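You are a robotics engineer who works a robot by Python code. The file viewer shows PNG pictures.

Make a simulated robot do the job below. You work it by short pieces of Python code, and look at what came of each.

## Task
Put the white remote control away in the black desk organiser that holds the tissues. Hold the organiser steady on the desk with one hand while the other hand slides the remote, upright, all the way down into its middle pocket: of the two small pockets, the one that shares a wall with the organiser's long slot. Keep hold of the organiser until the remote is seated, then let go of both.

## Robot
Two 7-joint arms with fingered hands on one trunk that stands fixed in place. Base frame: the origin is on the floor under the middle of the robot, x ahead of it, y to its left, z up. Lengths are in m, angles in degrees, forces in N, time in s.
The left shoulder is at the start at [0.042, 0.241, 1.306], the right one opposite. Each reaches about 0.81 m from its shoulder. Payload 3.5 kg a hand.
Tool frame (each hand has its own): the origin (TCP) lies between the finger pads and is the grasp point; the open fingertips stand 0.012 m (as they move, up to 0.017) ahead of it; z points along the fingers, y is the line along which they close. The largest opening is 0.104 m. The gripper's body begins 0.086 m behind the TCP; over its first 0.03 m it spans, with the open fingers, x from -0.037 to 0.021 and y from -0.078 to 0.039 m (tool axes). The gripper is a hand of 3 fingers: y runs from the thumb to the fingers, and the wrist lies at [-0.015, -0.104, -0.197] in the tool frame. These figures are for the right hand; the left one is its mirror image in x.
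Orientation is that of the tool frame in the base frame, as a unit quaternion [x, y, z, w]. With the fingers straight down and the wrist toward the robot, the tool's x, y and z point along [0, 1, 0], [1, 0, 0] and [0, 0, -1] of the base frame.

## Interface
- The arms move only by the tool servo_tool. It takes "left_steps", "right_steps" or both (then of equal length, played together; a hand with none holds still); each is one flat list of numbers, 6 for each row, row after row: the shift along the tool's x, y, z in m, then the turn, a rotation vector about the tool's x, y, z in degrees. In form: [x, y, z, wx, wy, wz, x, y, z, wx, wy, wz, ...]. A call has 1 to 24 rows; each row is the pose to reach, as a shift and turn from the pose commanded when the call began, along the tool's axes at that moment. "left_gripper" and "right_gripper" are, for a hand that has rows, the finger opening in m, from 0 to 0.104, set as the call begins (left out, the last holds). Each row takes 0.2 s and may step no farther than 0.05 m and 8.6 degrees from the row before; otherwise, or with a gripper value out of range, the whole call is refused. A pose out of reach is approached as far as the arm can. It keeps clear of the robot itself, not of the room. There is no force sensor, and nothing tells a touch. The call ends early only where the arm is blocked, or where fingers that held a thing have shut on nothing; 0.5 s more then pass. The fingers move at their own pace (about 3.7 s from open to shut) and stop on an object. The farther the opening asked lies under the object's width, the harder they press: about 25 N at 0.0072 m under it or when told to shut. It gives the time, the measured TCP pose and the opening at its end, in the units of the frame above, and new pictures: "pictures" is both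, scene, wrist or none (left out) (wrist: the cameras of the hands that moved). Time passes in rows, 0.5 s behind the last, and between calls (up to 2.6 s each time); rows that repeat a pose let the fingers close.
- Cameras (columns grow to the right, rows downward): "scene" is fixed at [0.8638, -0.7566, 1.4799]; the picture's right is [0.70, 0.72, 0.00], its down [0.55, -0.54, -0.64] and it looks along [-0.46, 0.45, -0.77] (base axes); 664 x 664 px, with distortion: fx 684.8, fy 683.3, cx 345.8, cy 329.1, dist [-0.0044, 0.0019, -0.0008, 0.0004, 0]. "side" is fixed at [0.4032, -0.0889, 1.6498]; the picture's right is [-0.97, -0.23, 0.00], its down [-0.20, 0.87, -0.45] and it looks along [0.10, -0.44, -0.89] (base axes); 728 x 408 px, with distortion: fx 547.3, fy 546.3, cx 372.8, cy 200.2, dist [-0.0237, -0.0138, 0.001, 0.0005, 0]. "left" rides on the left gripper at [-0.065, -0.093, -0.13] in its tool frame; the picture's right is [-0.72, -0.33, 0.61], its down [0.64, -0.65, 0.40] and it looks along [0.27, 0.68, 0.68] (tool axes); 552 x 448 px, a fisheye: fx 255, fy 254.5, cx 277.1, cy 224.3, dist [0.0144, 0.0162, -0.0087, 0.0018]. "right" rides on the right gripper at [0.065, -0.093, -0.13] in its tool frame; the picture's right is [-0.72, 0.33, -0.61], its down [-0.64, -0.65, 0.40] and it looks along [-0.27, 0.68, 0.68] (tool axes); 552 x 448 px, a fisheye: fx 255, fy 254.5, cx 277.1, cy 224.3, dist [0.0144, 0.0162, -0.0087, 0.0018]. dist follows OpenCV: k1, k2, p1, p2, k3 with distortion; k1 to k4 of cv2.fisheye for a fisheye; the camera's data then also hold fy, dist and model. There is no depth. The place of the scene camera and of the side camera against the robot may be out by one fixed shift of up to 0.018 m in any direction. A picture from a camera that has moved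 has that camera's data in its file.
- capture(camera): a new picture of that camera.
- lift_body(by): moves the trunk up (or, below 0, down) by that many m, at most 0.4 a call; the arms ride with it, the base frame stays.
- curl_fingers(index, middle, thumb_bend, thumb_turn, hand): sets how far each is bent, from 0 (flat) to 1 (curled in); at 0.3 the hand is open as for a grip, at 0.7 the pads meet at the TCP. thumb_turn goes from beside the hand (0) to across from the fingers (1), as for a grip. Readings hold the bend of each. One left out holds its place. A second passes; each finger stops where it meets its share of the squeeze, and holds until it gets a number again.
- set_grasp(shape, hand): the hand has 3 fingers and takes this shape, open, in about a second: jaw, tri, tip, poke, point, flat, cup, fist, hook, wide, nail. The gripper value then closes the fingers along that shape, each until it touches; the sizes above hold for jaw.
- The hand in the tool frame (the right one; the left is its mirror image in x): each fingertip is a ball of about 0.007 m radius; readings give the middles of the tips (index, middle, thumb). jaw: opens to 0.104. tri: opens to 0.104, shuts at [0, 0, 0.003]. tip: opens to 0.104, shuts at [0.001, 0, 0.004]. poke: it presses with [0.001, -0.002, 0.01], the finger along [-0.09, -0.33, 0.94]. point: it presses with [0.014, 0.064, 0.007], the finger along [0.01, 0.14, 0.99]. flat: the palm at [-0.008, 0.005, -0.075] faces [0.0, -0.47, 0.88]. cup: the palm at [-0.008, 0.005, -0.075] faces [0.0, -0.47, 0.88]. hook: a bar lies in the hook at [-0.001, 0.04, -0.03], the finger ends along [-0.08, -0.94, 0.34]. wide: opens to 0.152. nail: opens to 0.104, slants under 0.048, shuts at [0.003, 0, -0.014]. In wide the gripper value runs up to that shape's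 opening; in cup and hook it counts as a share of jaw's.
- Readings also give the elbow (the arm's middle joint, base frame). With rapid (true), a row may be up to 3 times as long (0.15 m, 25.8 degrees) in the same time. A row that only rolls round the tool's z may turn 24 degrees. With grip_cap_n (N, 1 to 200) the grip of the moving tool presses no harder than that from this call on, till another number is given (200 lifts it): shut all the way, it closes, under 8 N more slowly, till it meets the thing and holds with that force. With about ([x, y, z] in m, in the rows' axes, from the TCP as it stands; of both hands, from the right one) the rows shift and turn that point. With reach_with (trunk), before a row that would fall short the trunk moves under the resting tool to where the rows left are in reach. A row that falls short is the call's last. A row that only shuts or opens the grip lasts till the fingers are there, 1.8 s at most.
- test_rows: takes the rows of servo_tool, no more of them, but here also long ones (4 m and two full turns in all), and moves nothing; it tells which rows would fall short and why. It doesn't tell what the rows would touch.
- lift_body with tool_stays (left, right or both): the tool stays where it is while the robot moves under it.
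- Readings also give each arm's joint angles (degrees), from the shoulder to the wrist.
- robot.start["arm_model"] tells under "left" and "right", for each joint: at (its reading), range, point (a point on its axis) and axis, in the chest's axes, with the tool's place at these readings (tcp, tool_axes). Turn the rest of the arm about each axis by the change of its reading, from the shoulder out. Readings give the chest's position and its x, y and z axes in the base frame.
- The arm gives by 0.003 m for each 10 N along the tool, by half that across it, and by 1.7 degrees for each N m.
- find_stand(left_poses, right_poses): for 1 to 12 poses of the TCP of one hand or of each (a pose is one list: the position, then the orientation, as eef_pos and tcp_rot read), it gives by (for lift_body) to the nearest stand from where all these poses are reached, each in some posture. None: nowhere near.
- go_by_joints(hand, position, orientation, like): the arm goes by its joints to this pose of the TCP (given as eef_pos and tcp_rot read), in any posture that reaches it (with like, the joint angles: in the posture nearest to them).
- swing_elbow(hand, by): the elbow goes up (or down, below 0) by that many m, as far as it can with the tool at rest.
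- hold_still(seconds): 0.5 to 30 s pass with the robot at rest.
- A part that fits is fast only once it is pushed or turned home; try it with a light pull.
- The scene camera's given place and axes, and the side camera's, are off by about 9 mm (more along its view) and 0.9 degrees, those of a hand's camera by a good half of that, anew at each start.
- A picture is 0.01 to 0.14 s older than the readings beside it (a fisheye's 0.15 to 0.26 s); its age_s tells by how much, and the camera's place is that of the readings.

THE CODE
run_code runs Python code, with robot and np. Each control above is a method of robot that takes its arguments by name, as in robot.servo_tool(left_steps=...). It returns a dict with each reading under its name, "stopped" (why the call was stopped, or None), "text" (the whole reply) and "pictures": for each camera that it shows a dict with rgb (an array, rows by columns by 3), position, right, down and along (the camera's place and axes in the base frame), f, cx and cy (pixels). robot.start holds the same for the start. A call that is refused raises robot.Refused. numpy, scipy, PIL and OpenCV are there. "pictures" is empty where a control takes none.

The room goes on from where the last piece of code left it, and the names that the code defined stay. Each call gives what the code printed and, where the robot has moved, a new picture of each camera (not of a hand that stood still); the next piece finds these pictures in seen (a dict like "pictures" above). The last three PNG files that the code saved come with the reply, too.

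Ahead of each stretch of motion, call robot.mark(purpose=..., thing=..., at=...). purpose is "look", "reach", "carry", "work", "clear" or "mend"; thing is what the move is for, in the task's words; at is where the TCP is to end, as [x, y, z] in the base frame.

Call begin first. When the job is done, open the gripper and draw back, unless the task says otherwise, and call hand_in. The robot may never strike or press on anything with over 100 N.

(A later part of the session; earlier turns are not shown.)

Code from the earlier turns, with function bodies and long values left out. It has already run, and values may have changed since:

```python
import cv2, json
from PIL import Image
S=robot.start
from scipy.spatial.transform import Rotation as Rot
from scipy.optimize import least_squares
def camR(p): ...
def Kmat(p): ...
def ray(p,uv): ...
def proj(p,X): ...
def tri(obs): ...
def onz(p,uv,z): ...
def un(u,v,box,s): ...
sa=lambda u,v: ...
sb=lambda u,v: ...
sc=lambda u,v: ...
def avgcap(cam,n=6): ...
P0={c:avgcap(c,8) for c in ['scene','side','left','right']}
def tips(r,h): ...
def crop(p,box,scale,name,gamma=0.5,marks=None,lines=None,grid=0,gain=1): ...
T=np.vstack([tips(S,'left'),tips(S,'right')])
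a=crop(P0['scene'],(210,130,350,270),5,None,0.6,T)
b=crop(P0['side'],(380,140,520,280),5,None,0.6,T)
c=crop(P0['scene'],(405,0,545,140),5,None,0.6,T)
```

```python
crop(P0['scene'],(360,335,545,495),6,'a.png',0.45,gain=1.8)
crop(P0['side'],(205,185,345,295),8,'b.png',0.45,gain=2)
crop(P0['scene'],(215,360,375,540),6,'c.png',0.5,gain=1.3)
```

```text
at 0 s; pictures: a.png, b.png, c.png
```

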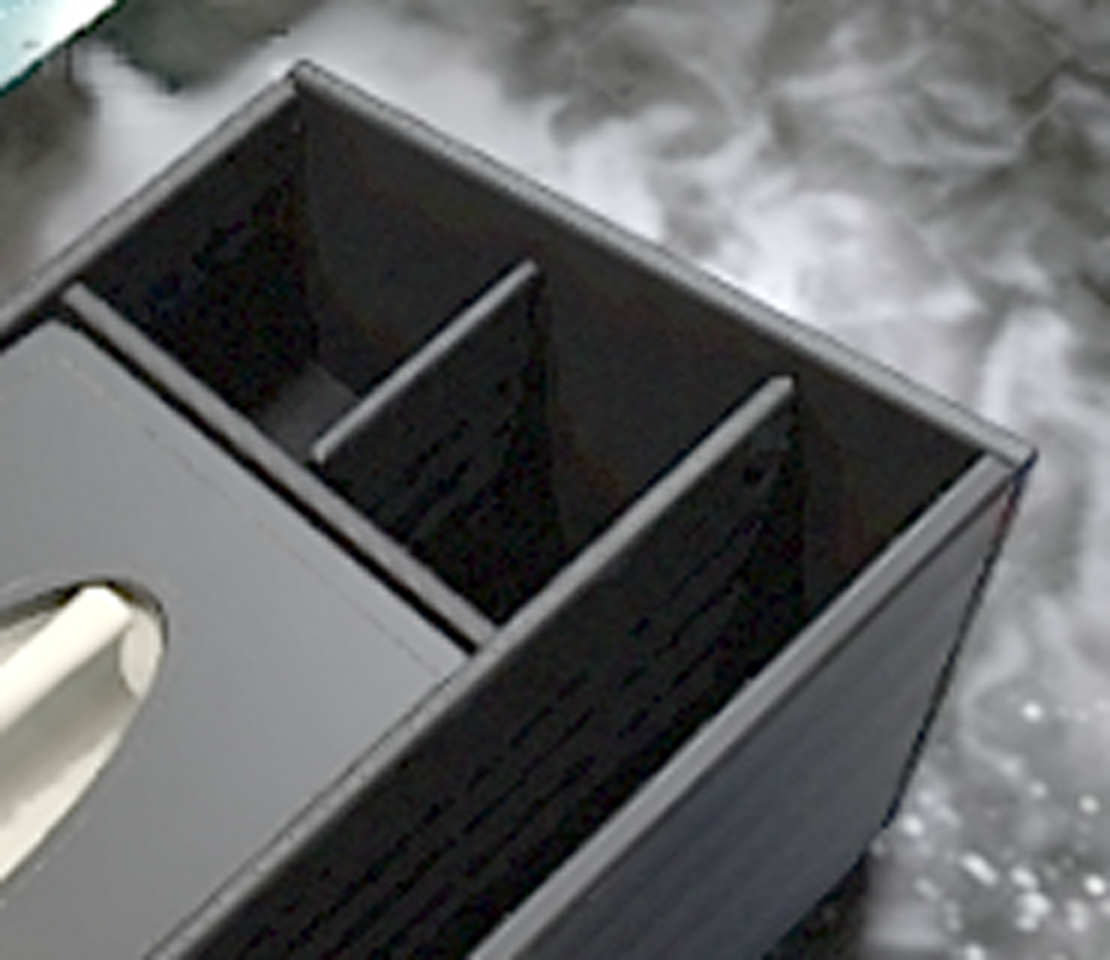

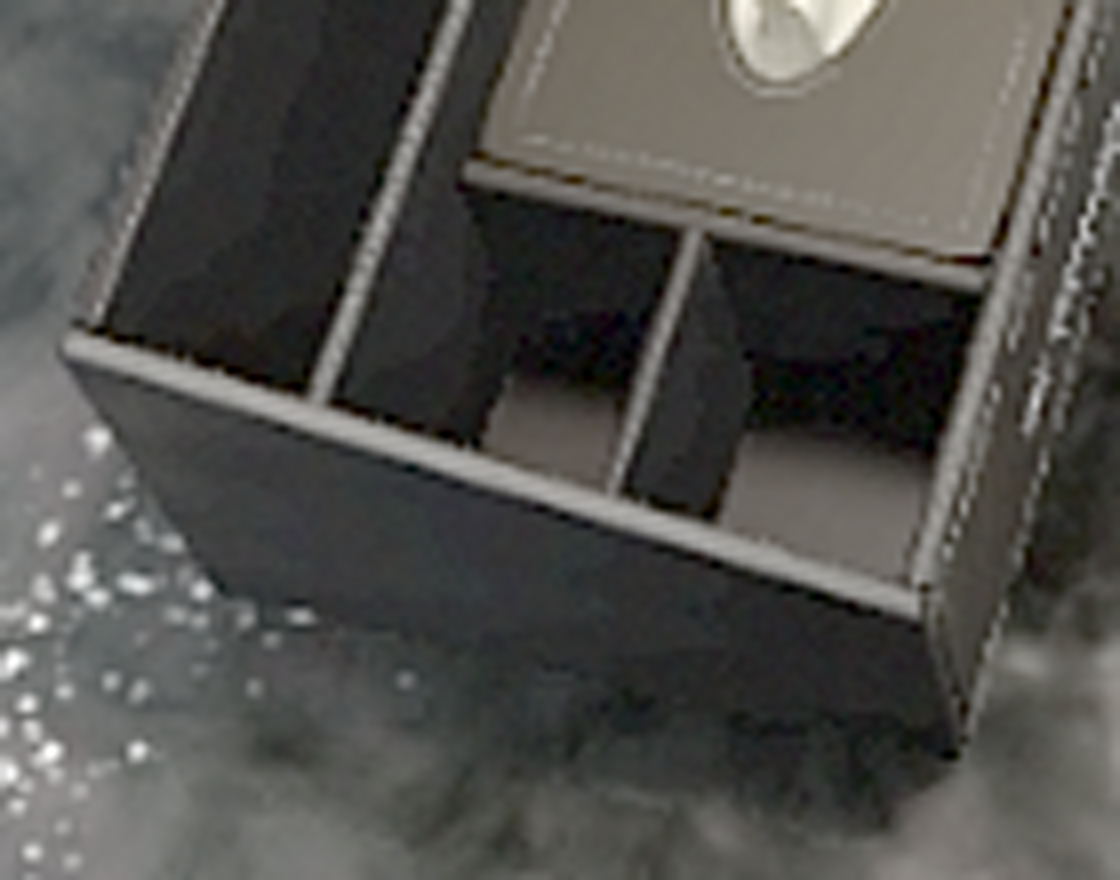

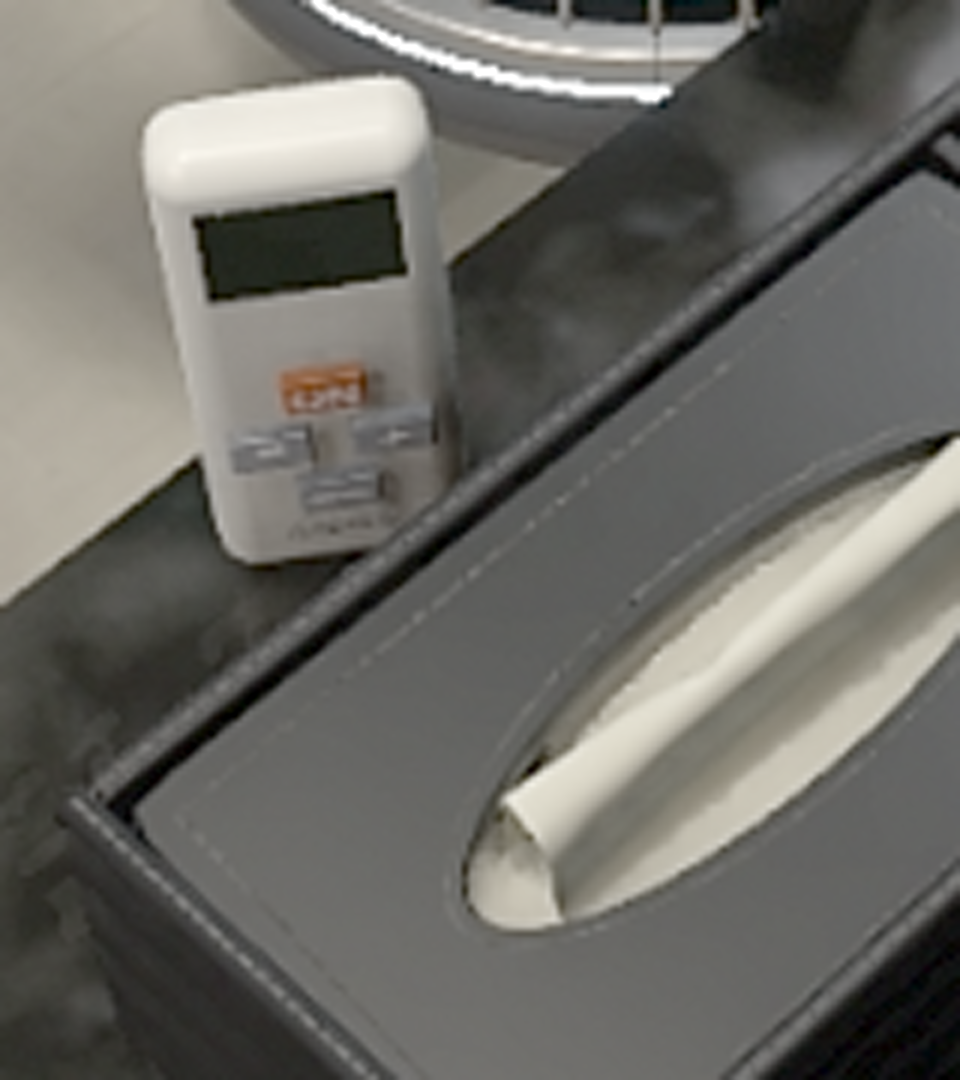

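```python
crop(P0['side'],(255,55,435,215),6,'d.png',0.5,gain=1.3)
crop(P0['scene'],(215,484,395,664),6,'e.png',0.45,gain=2)
crop(P0['side'],(0,0,240,408),3,'f.png',0.6,gain=1.2)
```

```text
at 0 s; pictures: d.png, e.png, f.png
```

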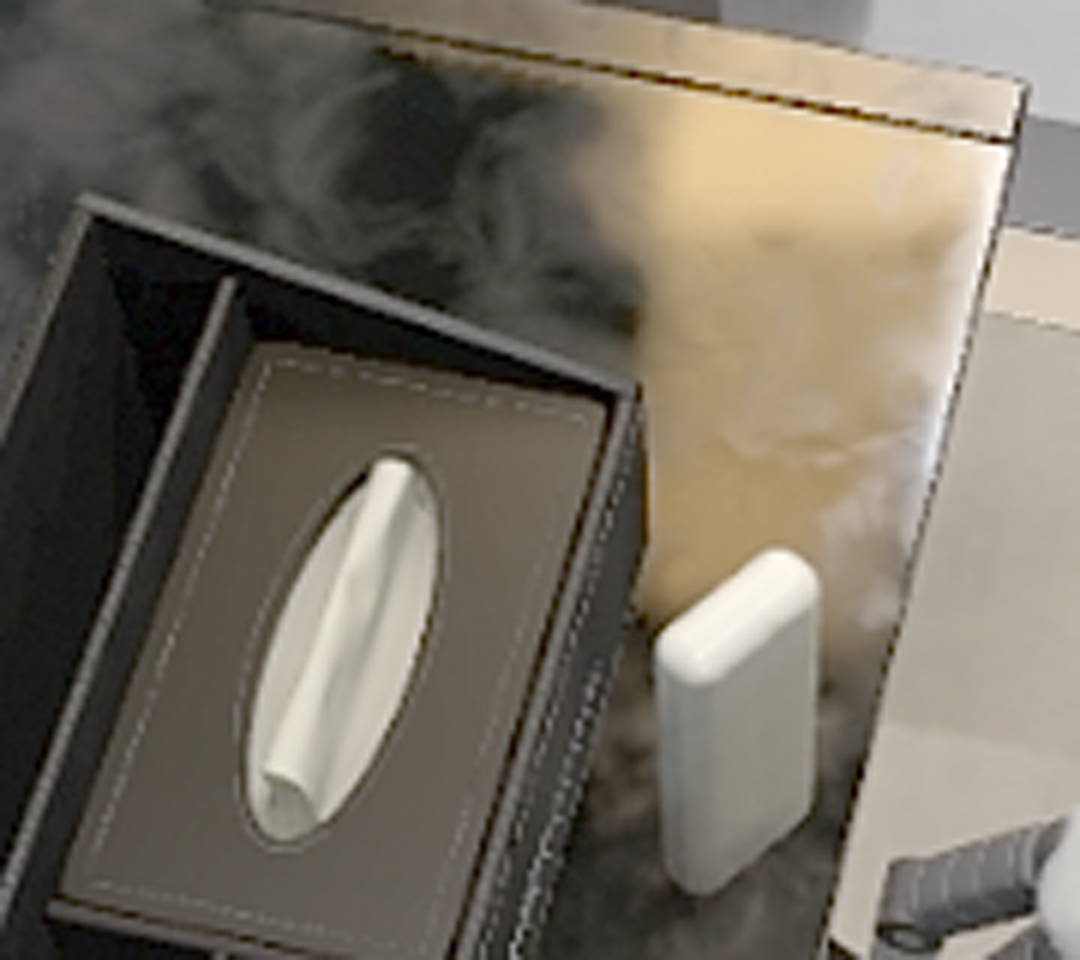

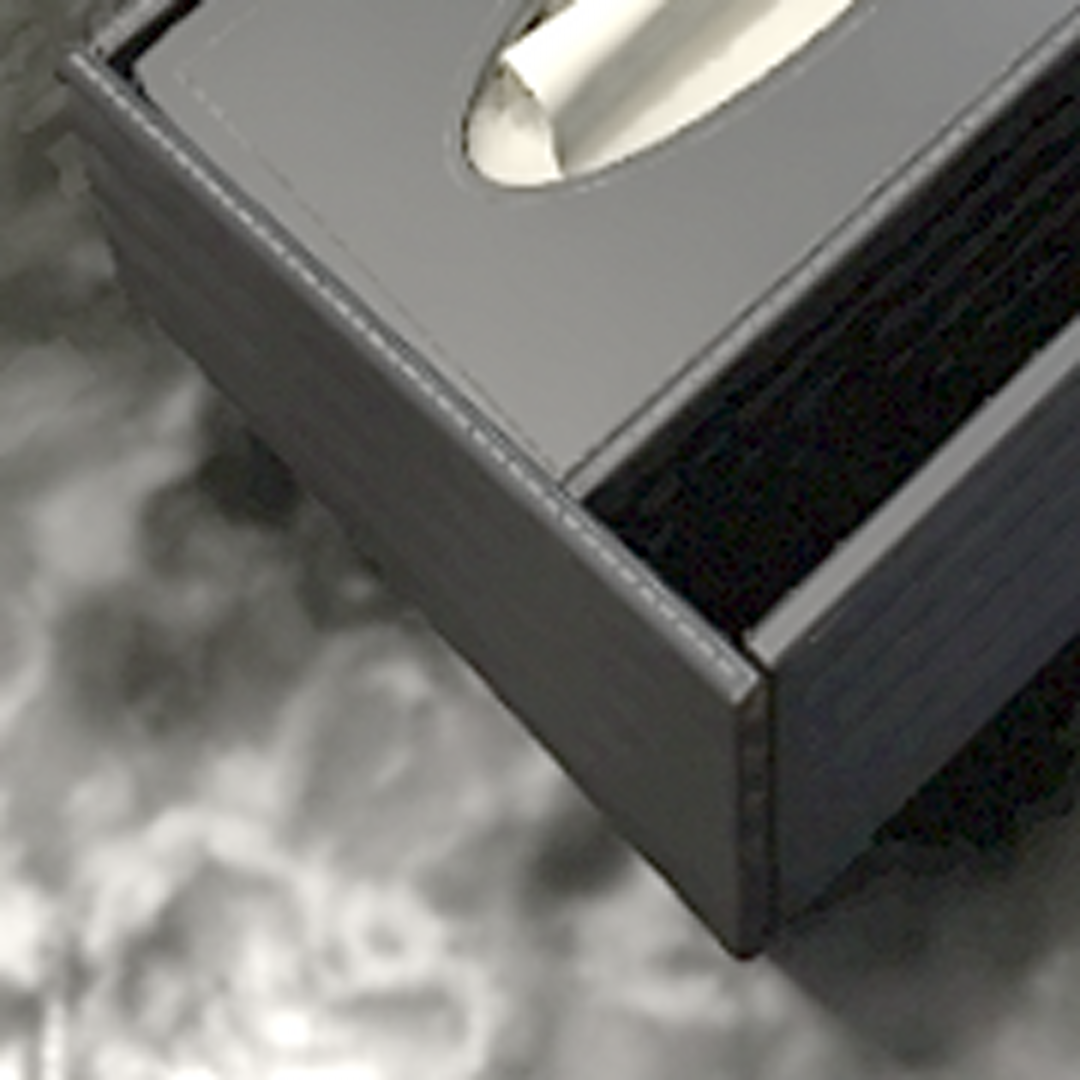

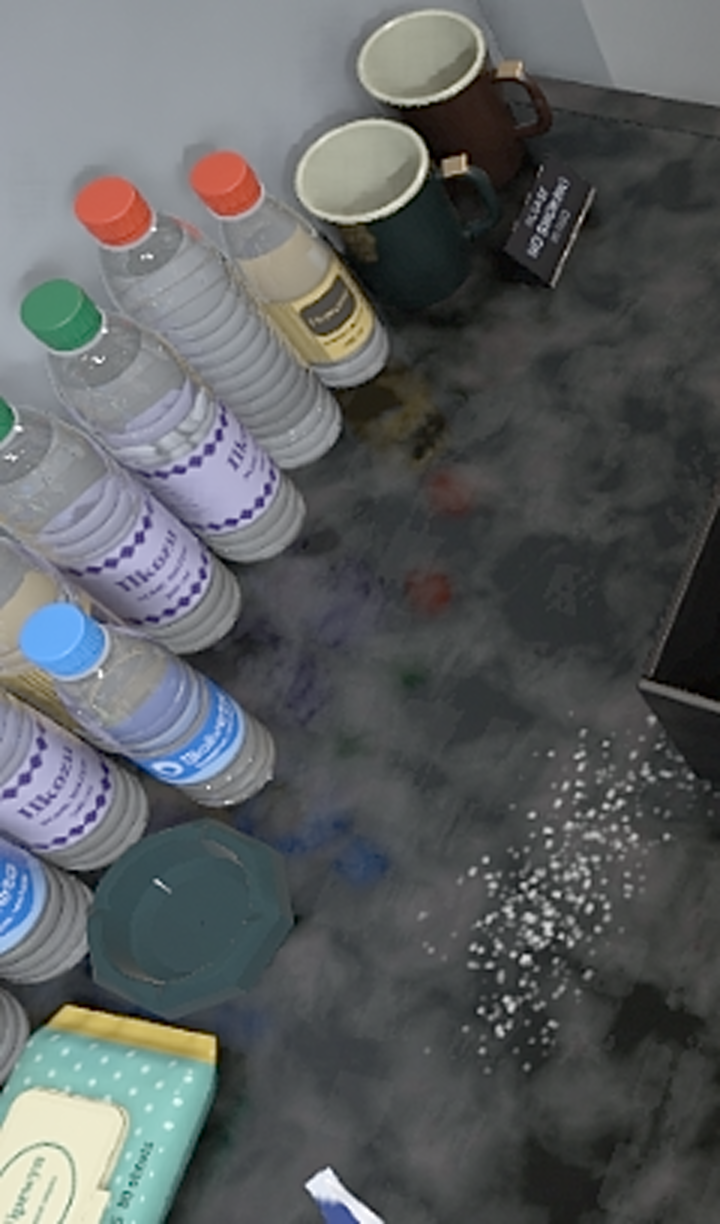

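```python
U=lambda box,s:(lambda u,v:un(u,v,box,s))
Sa=U((360,335),6);Sc=U((215,360),6);Se=U((215,484),6);Db=U((205,185),8);Dd=U((255,55),6);Df=U((0,0),3)
Lf=U((350,0),6);Lc=U((150,0),3);Re=U((205,105),6);Rb=U((0,0),3)
on=['x0','y0','yaw','W','L','zt','hn','hf','u1','h1','u2','h2','v3','h3','tx','ty','tyaw']
o0=dict(x0=.552,y0=-.356,yaw=0,W=.165,L=.27,zt=.76,hn=.09,hf=.13,u1=.12,h1=.1,u2=.06,h2=.085,v3=.07,h3=.08,tx=.46,ty=-.8,tyaw=0)
def OP(o,u,v,h):
    c,s=np.cos(o['yaw']),np.sin(o['yaw']);return np.array([o['x0']+c*u+s*v,o['y0']+s*u-c*v,o['zt']+h])
t=.0025
MP=dict(A=lambda o:OP(o,0,0,o['hn']),B=lambda o:OP(o,o['W'],0,o['hf']),C=lambda o:OP(o,o['W'],o['L'],o['hf']),D=lambda o:OP(o,0,o['L'],o['hn']),
 Ab=lambda o:OP(o,0,-t,0),Bb=lambda o:OP(o,o['W'],-t,0),Cb=lambda o:OP(o,o['W'],o['L']+t,0),
 l1=lambda o:OP(o,o['u1'],t,o['h1']),l2=lambda o:OP(o,o['u1'],o['L']-t,o['h1']),
 s1=lambda o:OP(o,o['u2'],t,o['h2']),s2=lambda o:OP(o,o['u2'],o['v3']-t,o['h2']),
 c1=lambda o:OP(o,2*t,o['v3'],o['h3']),c2=lambda o:OP(o,o['u1']-t,o['v3'],o['h3']),
 T1=lambda o:np.array([o['tx'],o['ty'],o['zt']]),T2=lambda o:np.array([o['tx']+o['tyaw'],o['ty']+1,o['zt']]))
# views: name -> (picture, mount)
views={c:(P0[c],c) for c in P0}
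mo=[('A','scene',Sa(300,68),.4),('A','side',Db(922,607),.4),('A','left',Lf(462,515),.6),('A','right',Re(280,435),.7),
('B','scene',Sa(1028,456),.4),('B','side',Db(66,345),.4),('B','left',Lf(78,298),.6),('B','right',Re(562,95),1.2),
('C','scene',Se(745,688),.4),('C','side',Dd(84,202),.4),('D','scene',Se(72,62),.4),('D','side',Dd(636,388),.5),
('Ab','side',Db(958,755),.7),('Bb','scene',Sa(882,842),1.5),('Bb','side',Db(225,595),1.),('Cb','scene',Se(745,962),.7),
('l1','scene',Sa(785,385),.4),('l1','right',Re(498,193),1),('l2','side',Dd(229,281),.4),('l2','left',Lf(622,25),.6),
('s1','scene',Sa(531,266),.4),('s1','right',Re(393,316),1),('s2','scene',Sa(320,455),.4),('s2','side',Db(695,234),.6),('s2','left',Lf(439,344),.8),
('c1','scene',Sa(72,292),.6),('c2','side',Db(465,174),.5),('c2','left',Lf(345,317),.8),
('T1','side',Dd(1017,143),.5),('T1','scene',(46,592),1)]
lo=[('l1','l2','side',Db(320,395),.3),('l1','l2','scene',Se(580,483),.3),('l1','l2','left',Lf(210,338),.5),('l1','l2','right',Re(720,405),.6),
('s1','s2','side',Db(620,485),.3),('s1','s2','left',Lf(345,418),.5),('s1','s2','right',Re(530,443),.6),
('c1','c2','side',Db(975,280),.3),('c1','c2','scene',Sa(480,633),.3),
('T1','T2','scene',Sc(0,607),.5),('T1','T2','scene',Sc(197,460),.5),('T1','T2','scene',Sc(450,262),.5),('T1','T2','scene',(500,242),1.5),
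('T1','T2','side',Dd(830,940),.5),('T1','T2','side',Dd(905,600),.5),('T1','T2','side',(346,406),1),
('T1','T2','left',Lc(838,540),.7),('T1','T2','left',Lc(797,578),.7),('T1','T2','left',Lc(400,902),.7),
('T1','T2','right',Rb(650,762),.7),('T1','T2','right',Rb(680,785),.7),('T1','T2','right',Rb(300,465),.7)]
fo={'rs':[('side',Df(227,183),.7),('right',Rb(1158,391),.5)],'rb':[('side',Df(113,211),.7),('right',Rb(1155,316),.5)],
'g':[('side',Df(61,315),.7),('right',Rb(1110,266),.5)],'b':[('side',Df(64,641),.7),('right',Rb(955,189),.5),('left',Lc(402,121),.5)],
'g2':[('right',Rb(1066,212),.5),('left',Lc(412,32),.5)],'r3':[('right',Rb(1015,166),.5),('left',Lc(366,72),.5)],
'g3':[('right',Rb(960,116),.5),('left',Lc(317,117),.5)],'b2':[('right',Rb(910,69),.5),('left',Lc(268,159),.5)],'r4':[('right',Rb(856,27),.5),('left',Lc(220,208),.5)],
'cup':[('scene',(536,216),1.5),('left',Lc(486,605),2),('right',Rb(305,190),2)],
'tb':[('side',Df(318,1178),1),('left',Lc(414,425),1),('right',Rb(610,215),1)],
'tis':[('scene',Sc(507,803),1),('side',Dd(392,462),1),('left',Lf(705,115),1)]}
Ta=U((220,160),8);Tb=U((380,180),8);Tc=U((410,0),8)
ko=[(T[5],'scene',Ta(195,222),1),(T[4],'scene',Ta(672,668),1),(T[3],'scene',Ta(765,600),1.2),(T[2],'scene',Tc(157,358),1),(T[0],'scene',Tc(677,637),1),(T[1],'scene',Tc(745,612),1.2),
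(T[5],'side',Tb(915,530),1),(T[3],'side',Tb(225,420),1.5),
(T[3],'right',Re(525,630),2),(T[4],'right',Re(603,705),2),(T[5],'right',Rb(718,1047),2),
(T[0],'left',Lc(338,643),2),(T[1],'left',Lc(300,683),2),(T[2],'left',Lc(500,1052),2)]
cams=['scene','side','left','right']
def corr(p,d):
    q=dict(p);R=camR(p);q['position']=np.array(p['position'])+R@d[:3];R2=R@Rot.from_rotvec(d[3:]).as_matrix()
    q['right'],q['down'],q['along']=R2.T;return q
def solve(verbose=True):
    fk=list(fo)
    x0=np.concatenate([np.zeros(24),[o0[k] for k in on]]+[tri([(views[c][0],uv) for c,uv,s in fo[k]])[0] for k in fk])
    lab=[]
    def res(x):
        lab.clear()
        D={c:x[6*i:6*i+6] for i,c in enumerate(cams)};C={v:corr(p,D[m]) for v,(p,m) in views.items()}
        o=dict(zip(on,x[24:24+len(on)]));F=x[24+len(on):].reshape(-1,3);r=[]
        for c in cams:
            sp,sr=(.010,.012) if c in('scene','side') else (.0035,.007)
            r+=list(D[c][:3]/sp)+list(D[c][3:]/sr);lab.extend([('prior',c)]*6)
        for k,c,uv,s in mo: r+=list((proj(C[c],MP[k](o))[0]-uv)/s);lab.extend([(k,c)]*2)
        for a,b,c,uv,s in lo:
            oo,d=ray(C[c],uv);n=np.cross(MP[a](o)-oo,MP[b](o)-oo);r.append(n@d/np.linalg.norm(n)*C[c]['f']/s);lab.append((a,b,c))
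        for k,X in zip(fk,F):
            for c,uv,s in fo[k]: r+=list((proj(C[c],X)[0]-uv)/s);lab.extend([(k,c)]*2)
        for X,c,uv,s in ko: r+=list((proj(C[c],X)[0]-uv)/s);lab.extend([('tip',c)]*2)
        return np.array(r)
    s=least_squares(res,x0,loss='soft_l1',x_scale=.01,f_scale=1.5)
    cov=np.linalg.inv(s.jac.T@s.jac);sd=np.sqrt(np.diag(cov))
    D={c:s.x[6*i:6*i+6] for i,c in enumerate(cams)};o=dict(zip(on,s.x[24:]))
    r=res(s.x)
    if verbose:
        print('rms',np.sqrt(np.mean(r**2)),[(l,round(v,1)) for l,v in zip(lab,r) if abs(v)>1.8])
        for c in cams: print(c,D[c][:3],np.degrees(D[c][3:]))
        for i,k in enumerate(on): print(k,round(o[k],4),'+-',round(sd[24+i],4))
        print({k:X for k,X in zip(fk,s.x[24+len(on):].reshape(-1,3))})
    return D,o
D,O=solve()
C0={c:corr(P0[c],D[c]) for c in cams}
```

```text
rms 0.8648428087231103 [(('prior', 'side'), np.float64(1.8)), (('prior', 'right'), np.float64(2.7)), (('A', 'scene'), np.float64(2.4)), (('Bb', 'scene'), np.float64(-2.8)), (('l1', 'scene'), np.float64(2.1)), (('l1', 'scene'), np.float64(-2.2)), (('l2', 'side'), np.float64(2.0)), (('s1', 'scene'), np.float64(3.4)), (('s2', 'scene'), np.float64(-3.9)), (('s2', 'scene'), np.float64(2.1)), (('c1', 'c2', 'side'), np.float64(2.1))]
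scene [-0.0079  0.0042  0.0088] [-0.2397 -0.4261 -0.315 ]
side [ 0.009  -0.0007  0.0182] [ 0.0546 -0.4946  0.0833]
left [-0.0008 -0.     -0.0048] [ 0.0993  0.5618 -0.2558]
right [-0.0015  0.0034 -0.0004] [-0.3085  0.0644  1.0872]
x0 0.5498 +- 0.001
y0 -0.366 +- 0.0009
yaw 0.0036 +- 0.0029
W 0.1622 +- 0.0008
L 0.2677 +- 0.0011
zt 0.7543 +- 0.0015
hn 0.0866 +- 0.0012
hf 0.1297 +- 0.0015
u1 0.1185 +- 0.0007
h1 0.1093 +- 0.0013
u2 0.0633 +- 0.0006
h2 0.0896 +- 0.0012
v3 0.068 +- 0.0006
h3 0.0851 +- 0.0013
tx 0.4666 +- 0.0018
ty -0.819 +- 0.0024
tyaw -0.0033 +- 0.0031
{'rs': array([ 1.0324, -0.5863,  0.9281]), 'rb': array([ 1.042 , -0.5246,  0.9744]), 'g': array([ 1.0341, -0.4575,  0.9745]), 'b': array([ 0.975 , -0.3064,  0.9296]), 'g2': array([ 1.0366, -0.3908,  0.9783]), 'r3': array([ 1.0366, -0.3267,  0.9751]), 'g3': array([ 1.0292, -0.2579,  0.9744]), 'b2': array([ 1.0264, -0.1941,  0.9769]), 'r4': array([ 1.0317, -0.1274,  0.9739]), 'cup': array([ 0.5185, -0.0793,  0.8482]), 'tb': array([ 0.8301, -0.1102,  0.7575]), 'tis': array([ 0.6068, -0.5857,  0.8554])}
at 0 s; pictures: none, as the robot has not moved
```

```python
def sph(n=400):
    i=np.arange(n)+.5;z=1-2*i/n;a=i*2.399963;return np.stack([np.sqrt(1-z*z)*np.cos(a),np.sqrt(1-z*z)*np.sin(a),z],1)
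SP=sph()
def rbox(w,th,h,r):
    return np.vstack([SP*r+np.array([sx*(w/2-r),sy*(th/2-r),h/2+sz*(h/2-r)]) for sx in(-1,1) for sy in(-1,1) for sz in(-1,1)])
def sil(cam,pts): return cv2.convexHull(proj(cam,pts).astype(np.float32))
edge={'scene':[Sc(*p) for p in [(143,160),(150,122),(170,104),(270,87),(370,75),(405,79),(425,105),(436,170),(449,270),(460,420),(160,250),(180,360),(203,470),(222,540),(255,563),(330,558)]],
'side':[Dd(*p) for p in [(657,655),(668,630),(715,590),(760,553),(780,547),(805,560),(819,590),(818,690),(814,800),(800,826),(750,868),(703,894),(680,883),(666,850),(660,750)]],
'left':[Lf(*p) for p in [(842,290),(857,390),(873,490),(895,524),(950,517),(995,506),(1006,470),(1005,350)]]}
def rempts(x):
    return rbox(*x[3:7])@Rot.from_euler('z',x[2]).as_matrix().T+[x[0],x[1],O['zt']]
def rres(x):
    p=rempts(x);r=[]
    for c,e in edge.items():
        h=sil(C0[c],p);r+=[cv2.pointPolygonTest(h,tuple(map(float,q)),True)*(0.5 if c=='left' else 1) for q in e]
    return np.array(r)
s=least_squares(rres,[.5,-.535,.9,.056,.022,.14,.008],diff_step=None,jac=lambda x:np.array([(rres(x+np.eye(7)[i]*1e-4*(30 if i==2 else 1))-rres(x-np.eye(7)[i]*1e-4*(30 if i==2 else 1)))/(2e-4*(30 if i==2 else 1)) for i in range(7)]).T)
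REM=s.x;print(REM,np.degrees(REM[2]),s.fun.round(1))
def orglines(o):
    L=[(MP[a](o),MP[b](o)) for a,b in [('A','B'),('B','C'),('C','D'),('D','A'),('A','Ab'),('B','Bb'),('C','Cb'),('Ab','Bb'),('Bb','Cb'),('l1','l2'),('s1','s2'),('c1','c2')]];return L
def boxlines(R,p,w,th,h):
    V=[R@np.array([sx*w/2,sy*th/2,z])+p for z in(0,h) for sx,sy in((-1,-1),(1,-1),(1,1),(-1,1))]
    return [(V[i],V[(i+1)%4]) for i in range(4)]+[(V[4+i],V[4+(i+1)%4]) for i in range(4)]+[(V[i],V[i+4]) for i in range(4)]
LL=orglines(O)+boxlines(Rot.from_euler('z',REM[2]).as_matrix(),np.array([REM[0],REM[1],O['zt']]),*REM[3:6])
crop(C0['scene'],(200,320,560,660),3,'a.png',lines=LL)
crop(C0['side'],(190,60,440,300),4,'b.png',lines=LL)
crop(C0['left'],(340,0,552,150),5,'c.png',lines=LL)
# pocket floor
for uv in [Db(515,372),Db(745,425)]:
    oo,d=ray(C0['side'],uv);y=O['y0']-O['v3']+t;print('floor',oo+d*(y-oo[1])/d[1])
oo,d=ray(C0['scene'],Sa(318,365));y=O['y0']-t;print('floor',oo+d*(y-oo[1])/d[1])
# buttons on the face
n=np.array([np.sin(REM[2]),-np.cos(REM[2]),0]);pf=np.array([REM[0],REM[1],O['zt']])+n*REM[4]/2
for nm,uv in dict(disp_tl=Sc(193,217),disp_tr=Sc(396,190),disp_bl=Sc(210,302),disp_br=Sc(407,274),on_top=Sc(322,368),btn_l=Sc(232,432),btn_r=Sc(432,410),low=Sc(340,470)).items():
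    oo,d=ray(C0['scene'],uv);X=oo+d*((pf-oo)@n)/(d@n);print(nm,(X-pf)@np.array([np.cos(REM[2]),np.sin(REM[2]),0]),X[2]-O['zt'])
```

```text
[ 0.4976 -0.5394  0.9859  0.0501  0.0224  0.1372  0.0089] 56.488419517400175 [ 0.3  0.  -0.1 -0.1  0.3 -0.3 -0.1 -0.3 -0.4  0.7  0.3 -0.3 -0.5 -0.   0.3 -0.5  0.   0.3  0.1 -0.  -0.1  0.   0.8  0.2  0.1 -0.   0.   0.3 -0.1  0.1 -0.2
  0.3  0.4  0.7 -0.1 -0.5 -0.6 -0.4 -1. ]
floor [ 0.6717 -0.4315  0.742 ]
floor [ 0.6185 -0.4315  0.7401]
floor [ 0.5656 -0.3685  0.7594]
disp_tl -0.017296400262147574 0.1277476301853835
disp_tr 0.01778484746693157 0.1267796350583943
disp_bl -0.017337801188236798 0.1009286008104705
disp_br 0.017743724603692772 0.10035811001885708
on_top 0.0001590104714547606 0.07396841548690891
btn_l -0.01812791960839177 0.05694623777198715
btn_r 0.018996655544922577 0.05382561224343907
low 0.00031392230244366203 0.037646899154509694
at 0 s; pictures: a.png, b.png, c.png
```

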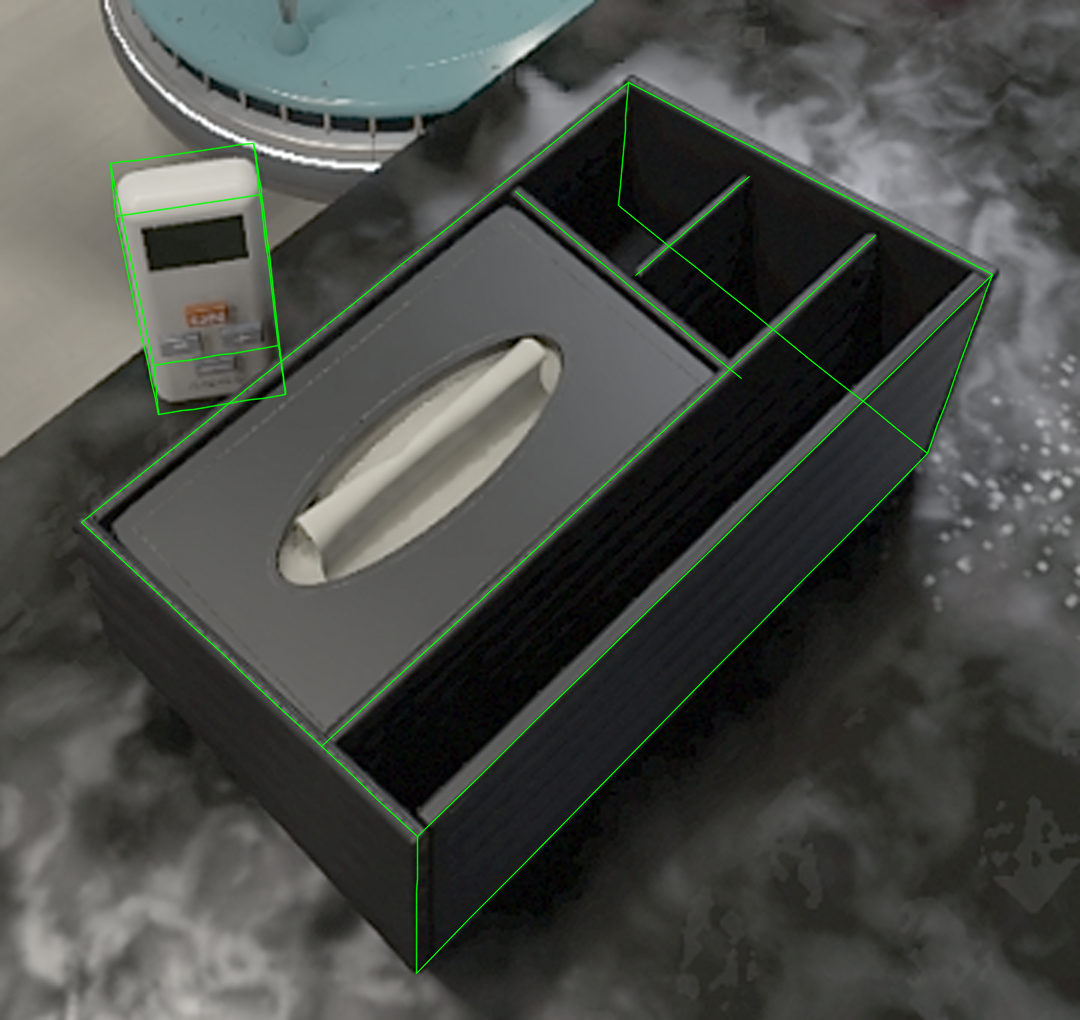

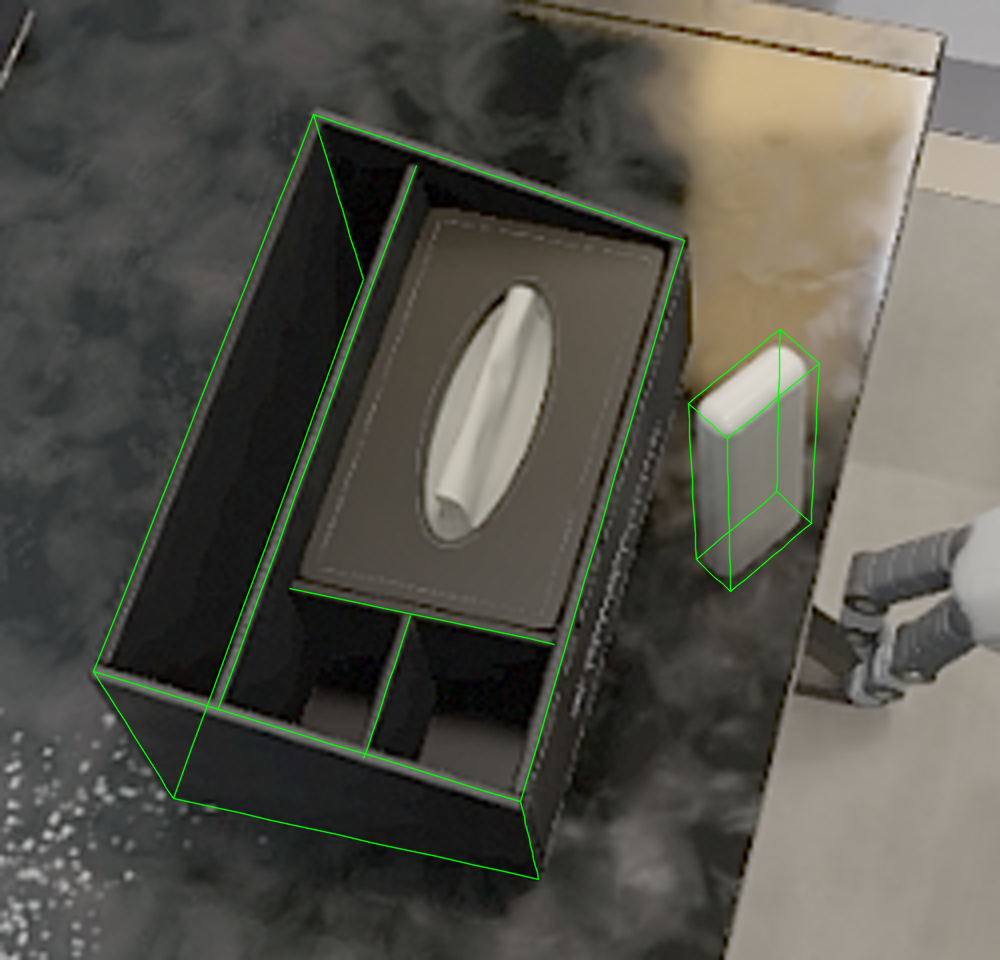

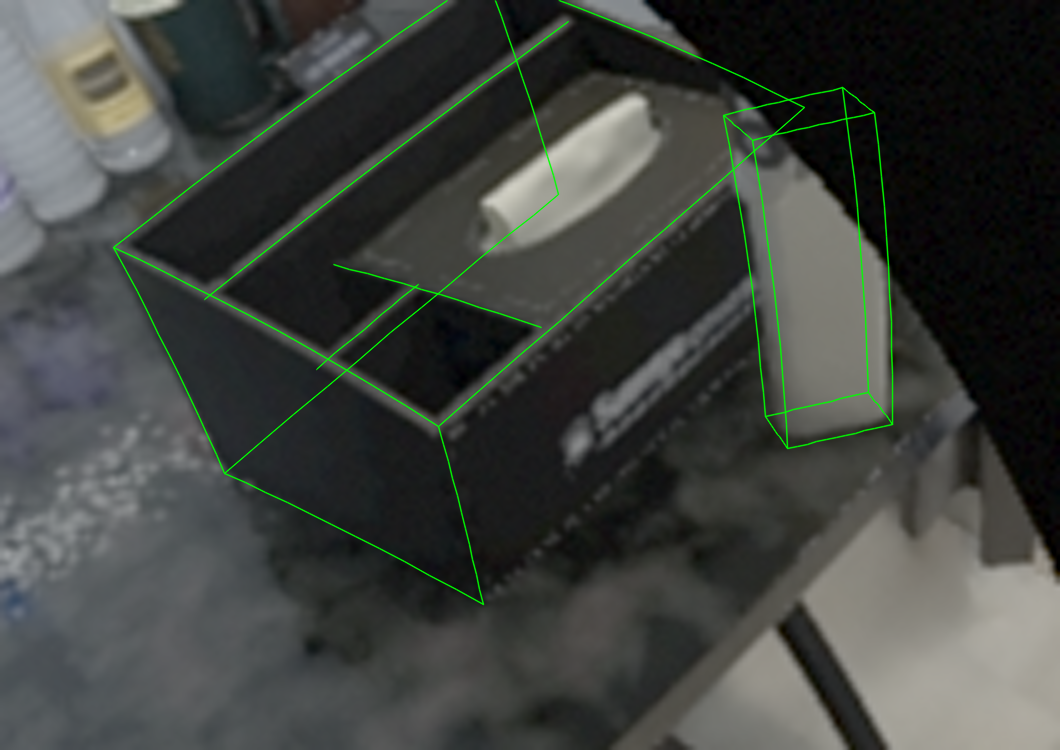

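```python
def toolray(cam,uv,h):
    o,d=ray(cam,uv);R=Rot.from_quat(S[h+'_tcp_rot']).as_matrix();o=R.T@(o-S[h+'_eef_pos']);d=R.T@d
    if h=='left': o=o*[-1,1,1];d=d*[-1,1,1]
    return o,d
def tri2(rs):
    A=np.zeros((3,3));b=np.zeros(3)
    for o,d in rs:
        M=np.eye(3)-np.outer(d,d);A+=M;b+=M@o
    X=np.linalg.solve(A,b);return X,np.array([np.linalg.norm(np.cross(X-o,d)) for o,d in rs])
Ha=U((210,130),7);Hb=U((370,160),7);Hc=U((405,0),7)
hp={'mMCP':[('scene',Ha(520,265),'right'),('side',Hb(440,260),'right'),('scene',Hc(655,15),'left')],
'mPIP':[('scene',Ha(667,572),'right'),('side',Hb(255,320),'right'),('scene',Hc(750,303),'left')],
'mDIP':[('scene',Ha(680,735),'right'),('scene',Hc(730,468),'left')],
'iMCP':[('side',Hb(430,385),'right'),('scene',Hc(560,65),'left')],
'iPIP':[('scene',Ha(690,480),'right'),('side',Hb(345,445),'right'),('scene',Hc(592,330),'left')],
'iDIP':[('scene',Ha(730,625),'right'),('scene',Hc(612,475),'left')],
'tIP':[('scene',Ha(258,315),'right'),('side',Hb(853,565),'right'),('scene',Hc(203,222),'left')],
'cam':[('scene',(254,33),'right'),('side',(557,262),'right')],
'wristring':[('scene',(216,78),'right'),('side',(513,187),'right')]}
for k,v in hp.items(): print(k,*tri2([toolray(C0[c],uv,h) for c,uv,h in v]))
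R0=np.array([[0,1,0],[1,0,0],[0,0,-1.]]).T
def ori(yaw=0,lean=0,pitch=0):
    # yaw about base z, lean about the closing axis, pitch about tool x
    return Rot.from_euler('z',yaw,degrees=True).as_matrix()@R0@Rot.from_euler('y',lean,degrees=True).as_matrix()@Rot.from_euler('x',pitch,degrees=True).as_matrix()
def pose(p,R): return [float(v) for v in list(p)+list(Rot.from_matrix(R).as_quat())]
print(ori(0,30),ori(0,0,30))
for nm,p,R in [('near40',(.552,-.405,.828),ori(0,-40)),('near25',(.552,-.405,.828),ori(0,-25)),('left0',(.585,-.366,.835),ori(-90)),('left-30p',(.585,-.366,.835),ori(-90,0,-30)),('left lean',(.585,-.366,.835),ori(-90,30,-20))]:
    print(nm,R[:,2],robot.find_stand(left_poses=[pose(p,R)])['text'])
for ln in (0,20,35):
    print(ln,robot.find_stand(right_poses=[pose((.4976,-.5394,.875),ori(-33.5,ln)),pose((.4976,-.5394,1.0),ori(-33.5,ln)),pose((.64,-.4,1.02),ori(0,ln)),pose((.64,-.4,.88),ori(0,ln))])['text'])
```

```text
mMCP [-0.0097  0.0341 -0.0835] [0.0006 0.0009 0.0007]
mPIP [-0.0099  0.0646 -0.0435] [0.001  0.0015 0.0011]
mDIP [-0.0108  0.0651 -0.0117] [0.0003 0.0003]
iMCP [ 0.0146  0.0321 -0.0827] [0. 0.]
iPIP [ 0.0098  0.0451 -0.0384] [0.0005 0.0009 0.0007]
iDIP [ 0.01    0.0537 -0.0141] [0.0005 0.0005]
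tIP [ 0.0022 -0.0521 -0.0195] [0.0013 0.0015 0.0005]
cam [ 0.0695 -0.1037 -0.1464] [0.0005 0.0005]
wristring [-0.0134 -0.0537 -0.1446] [0.005 0.005]
[[ 0.     1.     0.   ]
 [ 0.866  0.     0.5  ]
 [ 0.5    0.    -0.866]] [[ 0.     0.866 -0.5  ]
 [ 1.     0.     0.   ]
 [ 0.    -0.5   -0.866]]
near40 [ 0.     -0.6428 -0.766 ] by: None
near25 [ 0.     -0.4226 -0.9063] by: None
left0 [ 0.  0. -1.] by: None
left-30p [ 0.    -0.5   -0.866] by: None
left lean [ 0.4698 -0.342  -0.8138] by: None
0 by: -0.2
20 by: -0.3
35 by: -0.3
at 0 s; pictures: scene, side
```

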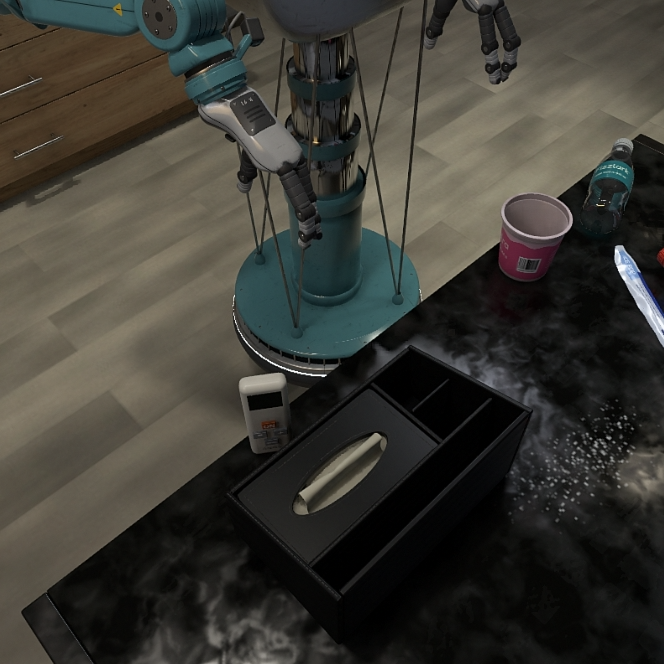

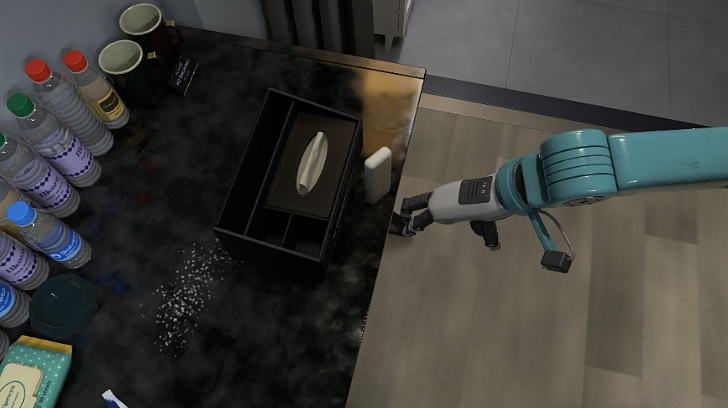

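```python
import time
WR={'right':np.array([-.015,-.104,-.197]),'left':np.array([.015,-.104,-.197])}
t0=time.time()
for yaw in (-30,-55,-90):
  for pit in (-30,-45,-60,-75,-90):
    R=ori(yaw,0,-pit) if False else ori(yaw,0,pit);p=np.array([.57,-.366,.835])
    print(yaw,pit,R[:,2],'wrist',p+R@WR['left'],robot.find_stand(left_poses=[pose(p,R)])['text'])
print(time.time()-t0)
def rowto(p0,R0_,p,R): return [float(v) for v in list(R0_.T@(np.array(p)-p0))+list(np.degrees(Rot.from_matrix(R0_.T@R).as_rotvec()))]
cur={h:(np.array(S[h+'_eef_pos']),Rot.from_quat(S[h+'_tcp_rot']).as_matrix()) for h in('left','right')}
print(robot.test_rows(left_steps=rowto(*cur['left'],[.57,-.366,.835],ori(-55,0,-60))))
print(robot.test_rows(right_steps=rowto(*cur['right'],[.64,-.4,.88],ori(0,0,0))))
```

```text
-30 -30 [ 0.433 -0.25  -0.866] wrist [ 0.4142 -0.2587  0.9536] by: None
-30 -45 [ 0.6124 -0.3536 -0.7071] wrist [ 0.3932 -0.2466  0.9008] by: None
-30 -60 [ 0.75  -0.433 -0.5  ] wrist [ 0.3847 -0.2417  0.8434] by: None
-30 -75 [ 0.8365 -0.483  -0.2588] wrist [ 0.3894 -0.2444  0.7855] by: None
-30 -90 [ 0.866 -0.5   -0.   ] wrist [ 0.4069 -0.2545  0.731 ] by: None
-55 -30 [ 0.2868 -0.4096 -0.866 ] wrist [ 0.4741 -0.2029  0.9536] by: None
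-55 -45 [ 0.4056 -0.5792 -0.7071] wrist [ 0.4602 -0.183   0.9008] by: -0.4
-55 -60 [ 0.4967 -0.7094 -0.5   ] wrist [ 0.4546 -0.175   0.8434] by: -0.4
-55 -75 [ 0.554  -0.7912 -0.2588] wrist [ 0.4577 -0.1795  0.7855] by: -0.4
-55 -90 [ 0.5736 -0.8192 -0.    ] wrist [ 0.4693 -0.196   0.731 ] by: None
-90 -30 [ 0.    -0.5   -0.866] wrist [ 0.585  -0.1774  0.9536] by: None
-90 -45 [ 0.     -0.7071 -0.7071] wrist [ 0.585  -0.1532  0.9008] by: None
-90 -60 [ 0.    -0.866 -0.5  ] wrist [ 0.585  -0.1434  0.8434] by: None
-90 -75 [ 0.     -0.9659 -0.2588] wrist [ 0.585  -0.1488  0.7855] by: None
-90 -90 [ 0. -1. -0.] wrist [ 0.585 -0.169  0.731] by: None
0.6392338275909424
{'stopped': None, 'text': "left hand would fall short: row 1 (row 1: the arm would meet the robot's body; short by 0.161 m and 30.0 degrees; the last pose is in reach with the trunk moved by -0.35 m; with reach_with the robot looks for a place from which the rows are in reach)\nleft fingertips at the last pose, as now bent (base frame): [[0.583, -0.395, 0.884], [0.598, -0.386, 0.884], [0.554, -0.343, 0.783]]", 'left hand would fall short': "row 1 (row 1: the arm would meet the robot's body; short by 0.161 m and 30.0 degrees; the last pose is in reach with the trunk moved by -0.35 m; with reach_with the robot looks for a place from which the rows are in reach)", 'left fingertips at the last pose, as now bent (base frame)': [[0.583, -0.395, 0.884], [0.598, -0.386, 0.884], [0.554, -0.343, 0.783]], 'pictures': {}}
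{'stopped': None, 'text': 'every row is in reach\nright fingertips at the last pose, as now bent (base frame): [[0.697, -0.394, 0.877], [0.698, -0.411, 0.876], [0.58, -0.4, 0.878]]', 'every row is in reach': '', 'right fingertips at the last pose, as now bent (base frame)': [[0.697, -0.394, 0.877], [0.698, -0.411, 0.876], [0.58, -0.4, 0.878]], 'pictures': {}}
at 0 s; pictures: scene, side
```

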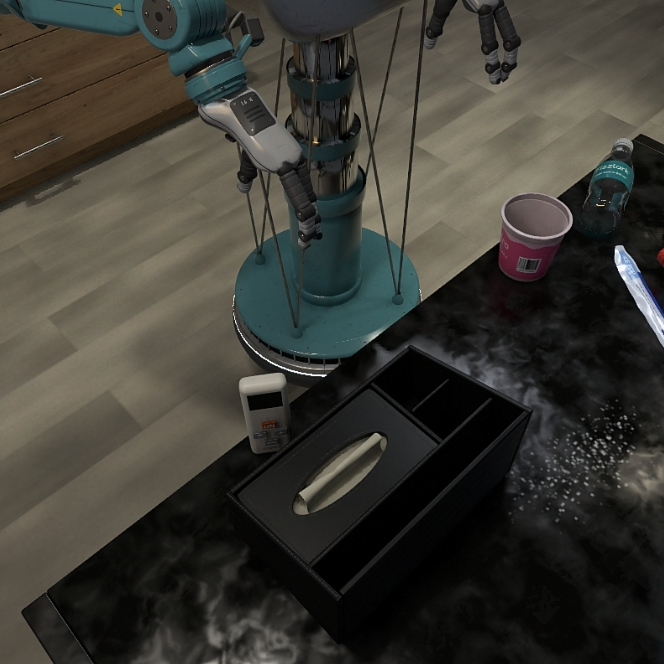

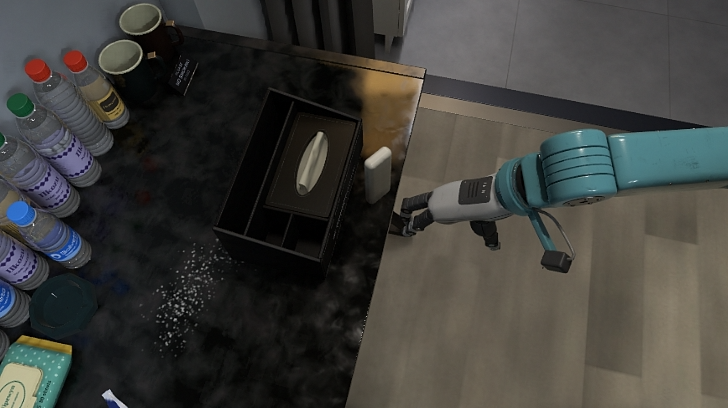

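```python
import re
def tr(h,p,R):
    tx=robot.test_rows(**{h+'_steps':rowto(*cur[h],p,R)})['text'].split('\n')[0]
    return tx
def trby(h,p,R):
    tx=tr(h,p,R)
    if tx.startswith('every'): return 0.
    m=re.search(r'trunk moved by ([-+\d.]+)',tx)
    if m: return float(m.group(1))
    if 'posture' in tx and 'no ' not in tx: return tx
    return None
for z in (0.6,0.75,0.9,1.05,1.2,1.35):
    out=[]
    for x in np.arange(.78,1.0,.02):
        out.append((round(float(x),2),trby('left',[x,.24,z],ori(0,0,-62)),robot.find_stand(left_poses=[pose([x,.24,z],ori(0,0,-62))])['by']))
    print(z,out)
print(tr('left',[.95,.24,.9],ori(0,0,-62)))
```

```text
0.6 [(0.78, -0.35, -0.4), (0.8, -0.35, -0.4), (0.82, -0.4, -0.4), (0.84, -0.4, -0.4), (0.86, -0.4, -0.4), (0.88, -0.4, None), (0.9, -0.4, None), (0.92, None, None), (0.94, None, None), (0.96, None, None), (0.98, None, None)]
0.75 [(0.78, -0.25, -0.4), (0.8, -0.3, -0.4), (0.82, -0.3, -0.4), (0.84, -0.3, -0.4), (0.86, -0.35, -0.4), (0.88, -0.35, -0.4), (0.9, -0.4, -0.4), (0.92, -0.4, -0.4), (0.94, -0.4, -0.4), (0.96, -0.4, None), (0.98, None, None)]
0.9 [(0.78, -0.15, -0.3), (0.8, -0.2, -0.3), (0.82, -0.2, -0.3), (0.84, -0.25, -0.4), (0.86, -0.25, -0.4), (0.88, -0.3, -0.4), (0.9, -0.35, -0.4), (0.92, -0.35, -0.4), (0.94, -0.4, -0.4), (0.96, -0.35, -0.4), (0.98, -0.4, None)]
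1.05 [(0.78, 0.0, -0.2), (0.8, -0.1, -0.3), (0.82, -0.15, -0.3), (0.84, -0.2, -0.4), (0.86, -0.2, -0.4), (0.88, -0.25, -0.4), (0.9, -0.3, -0.4), (0.92, -0.25, -0.4), (0.94, -0.3, -0.4), (0.96, -0.35, None), (0.98, None, None)]
1.2 [(0.78, 0.0, -0.2), (0.8, 0.0, -0.3), (0.82, 0.0, -0.3), (0.84, 'left hand would fall short: row 1 (row 1: the arm is stretched; short by 0.018 m and 2.0 degrees; another posture of the arm reaches the last pose; with reach_with the robot looks for a place from which the rows are in reach)', -0.3), (0.86, -0.1, -0.3), (0.88, -0.15, None), (0.9, -0.25, None), (0.92, None, None), (0.94, None, None), (0.96, None, None), (0.98, None, None)]
1.35 [(0.78, 0.0, 0.0), (0.8, 0.0, -0.1), (0.82, 0.0, -0.1), (0.84, 0.0, None), (0.86, None, None), (0.88, None, None), (0.9, None, None), (0.92, None, None), (0.94, None, None), (0.96, None, None), (0.98, None, None)]
left hand would fall short: row 1 (row 1: the arm is stretched; short by 0.228 m and 21.0 degrees; the last pose is in reach with the trunk moved by -0.4 m; with reach_with the robot looks for a place from which the rows are in reach)
at 0 s; pictures: scene, side
```

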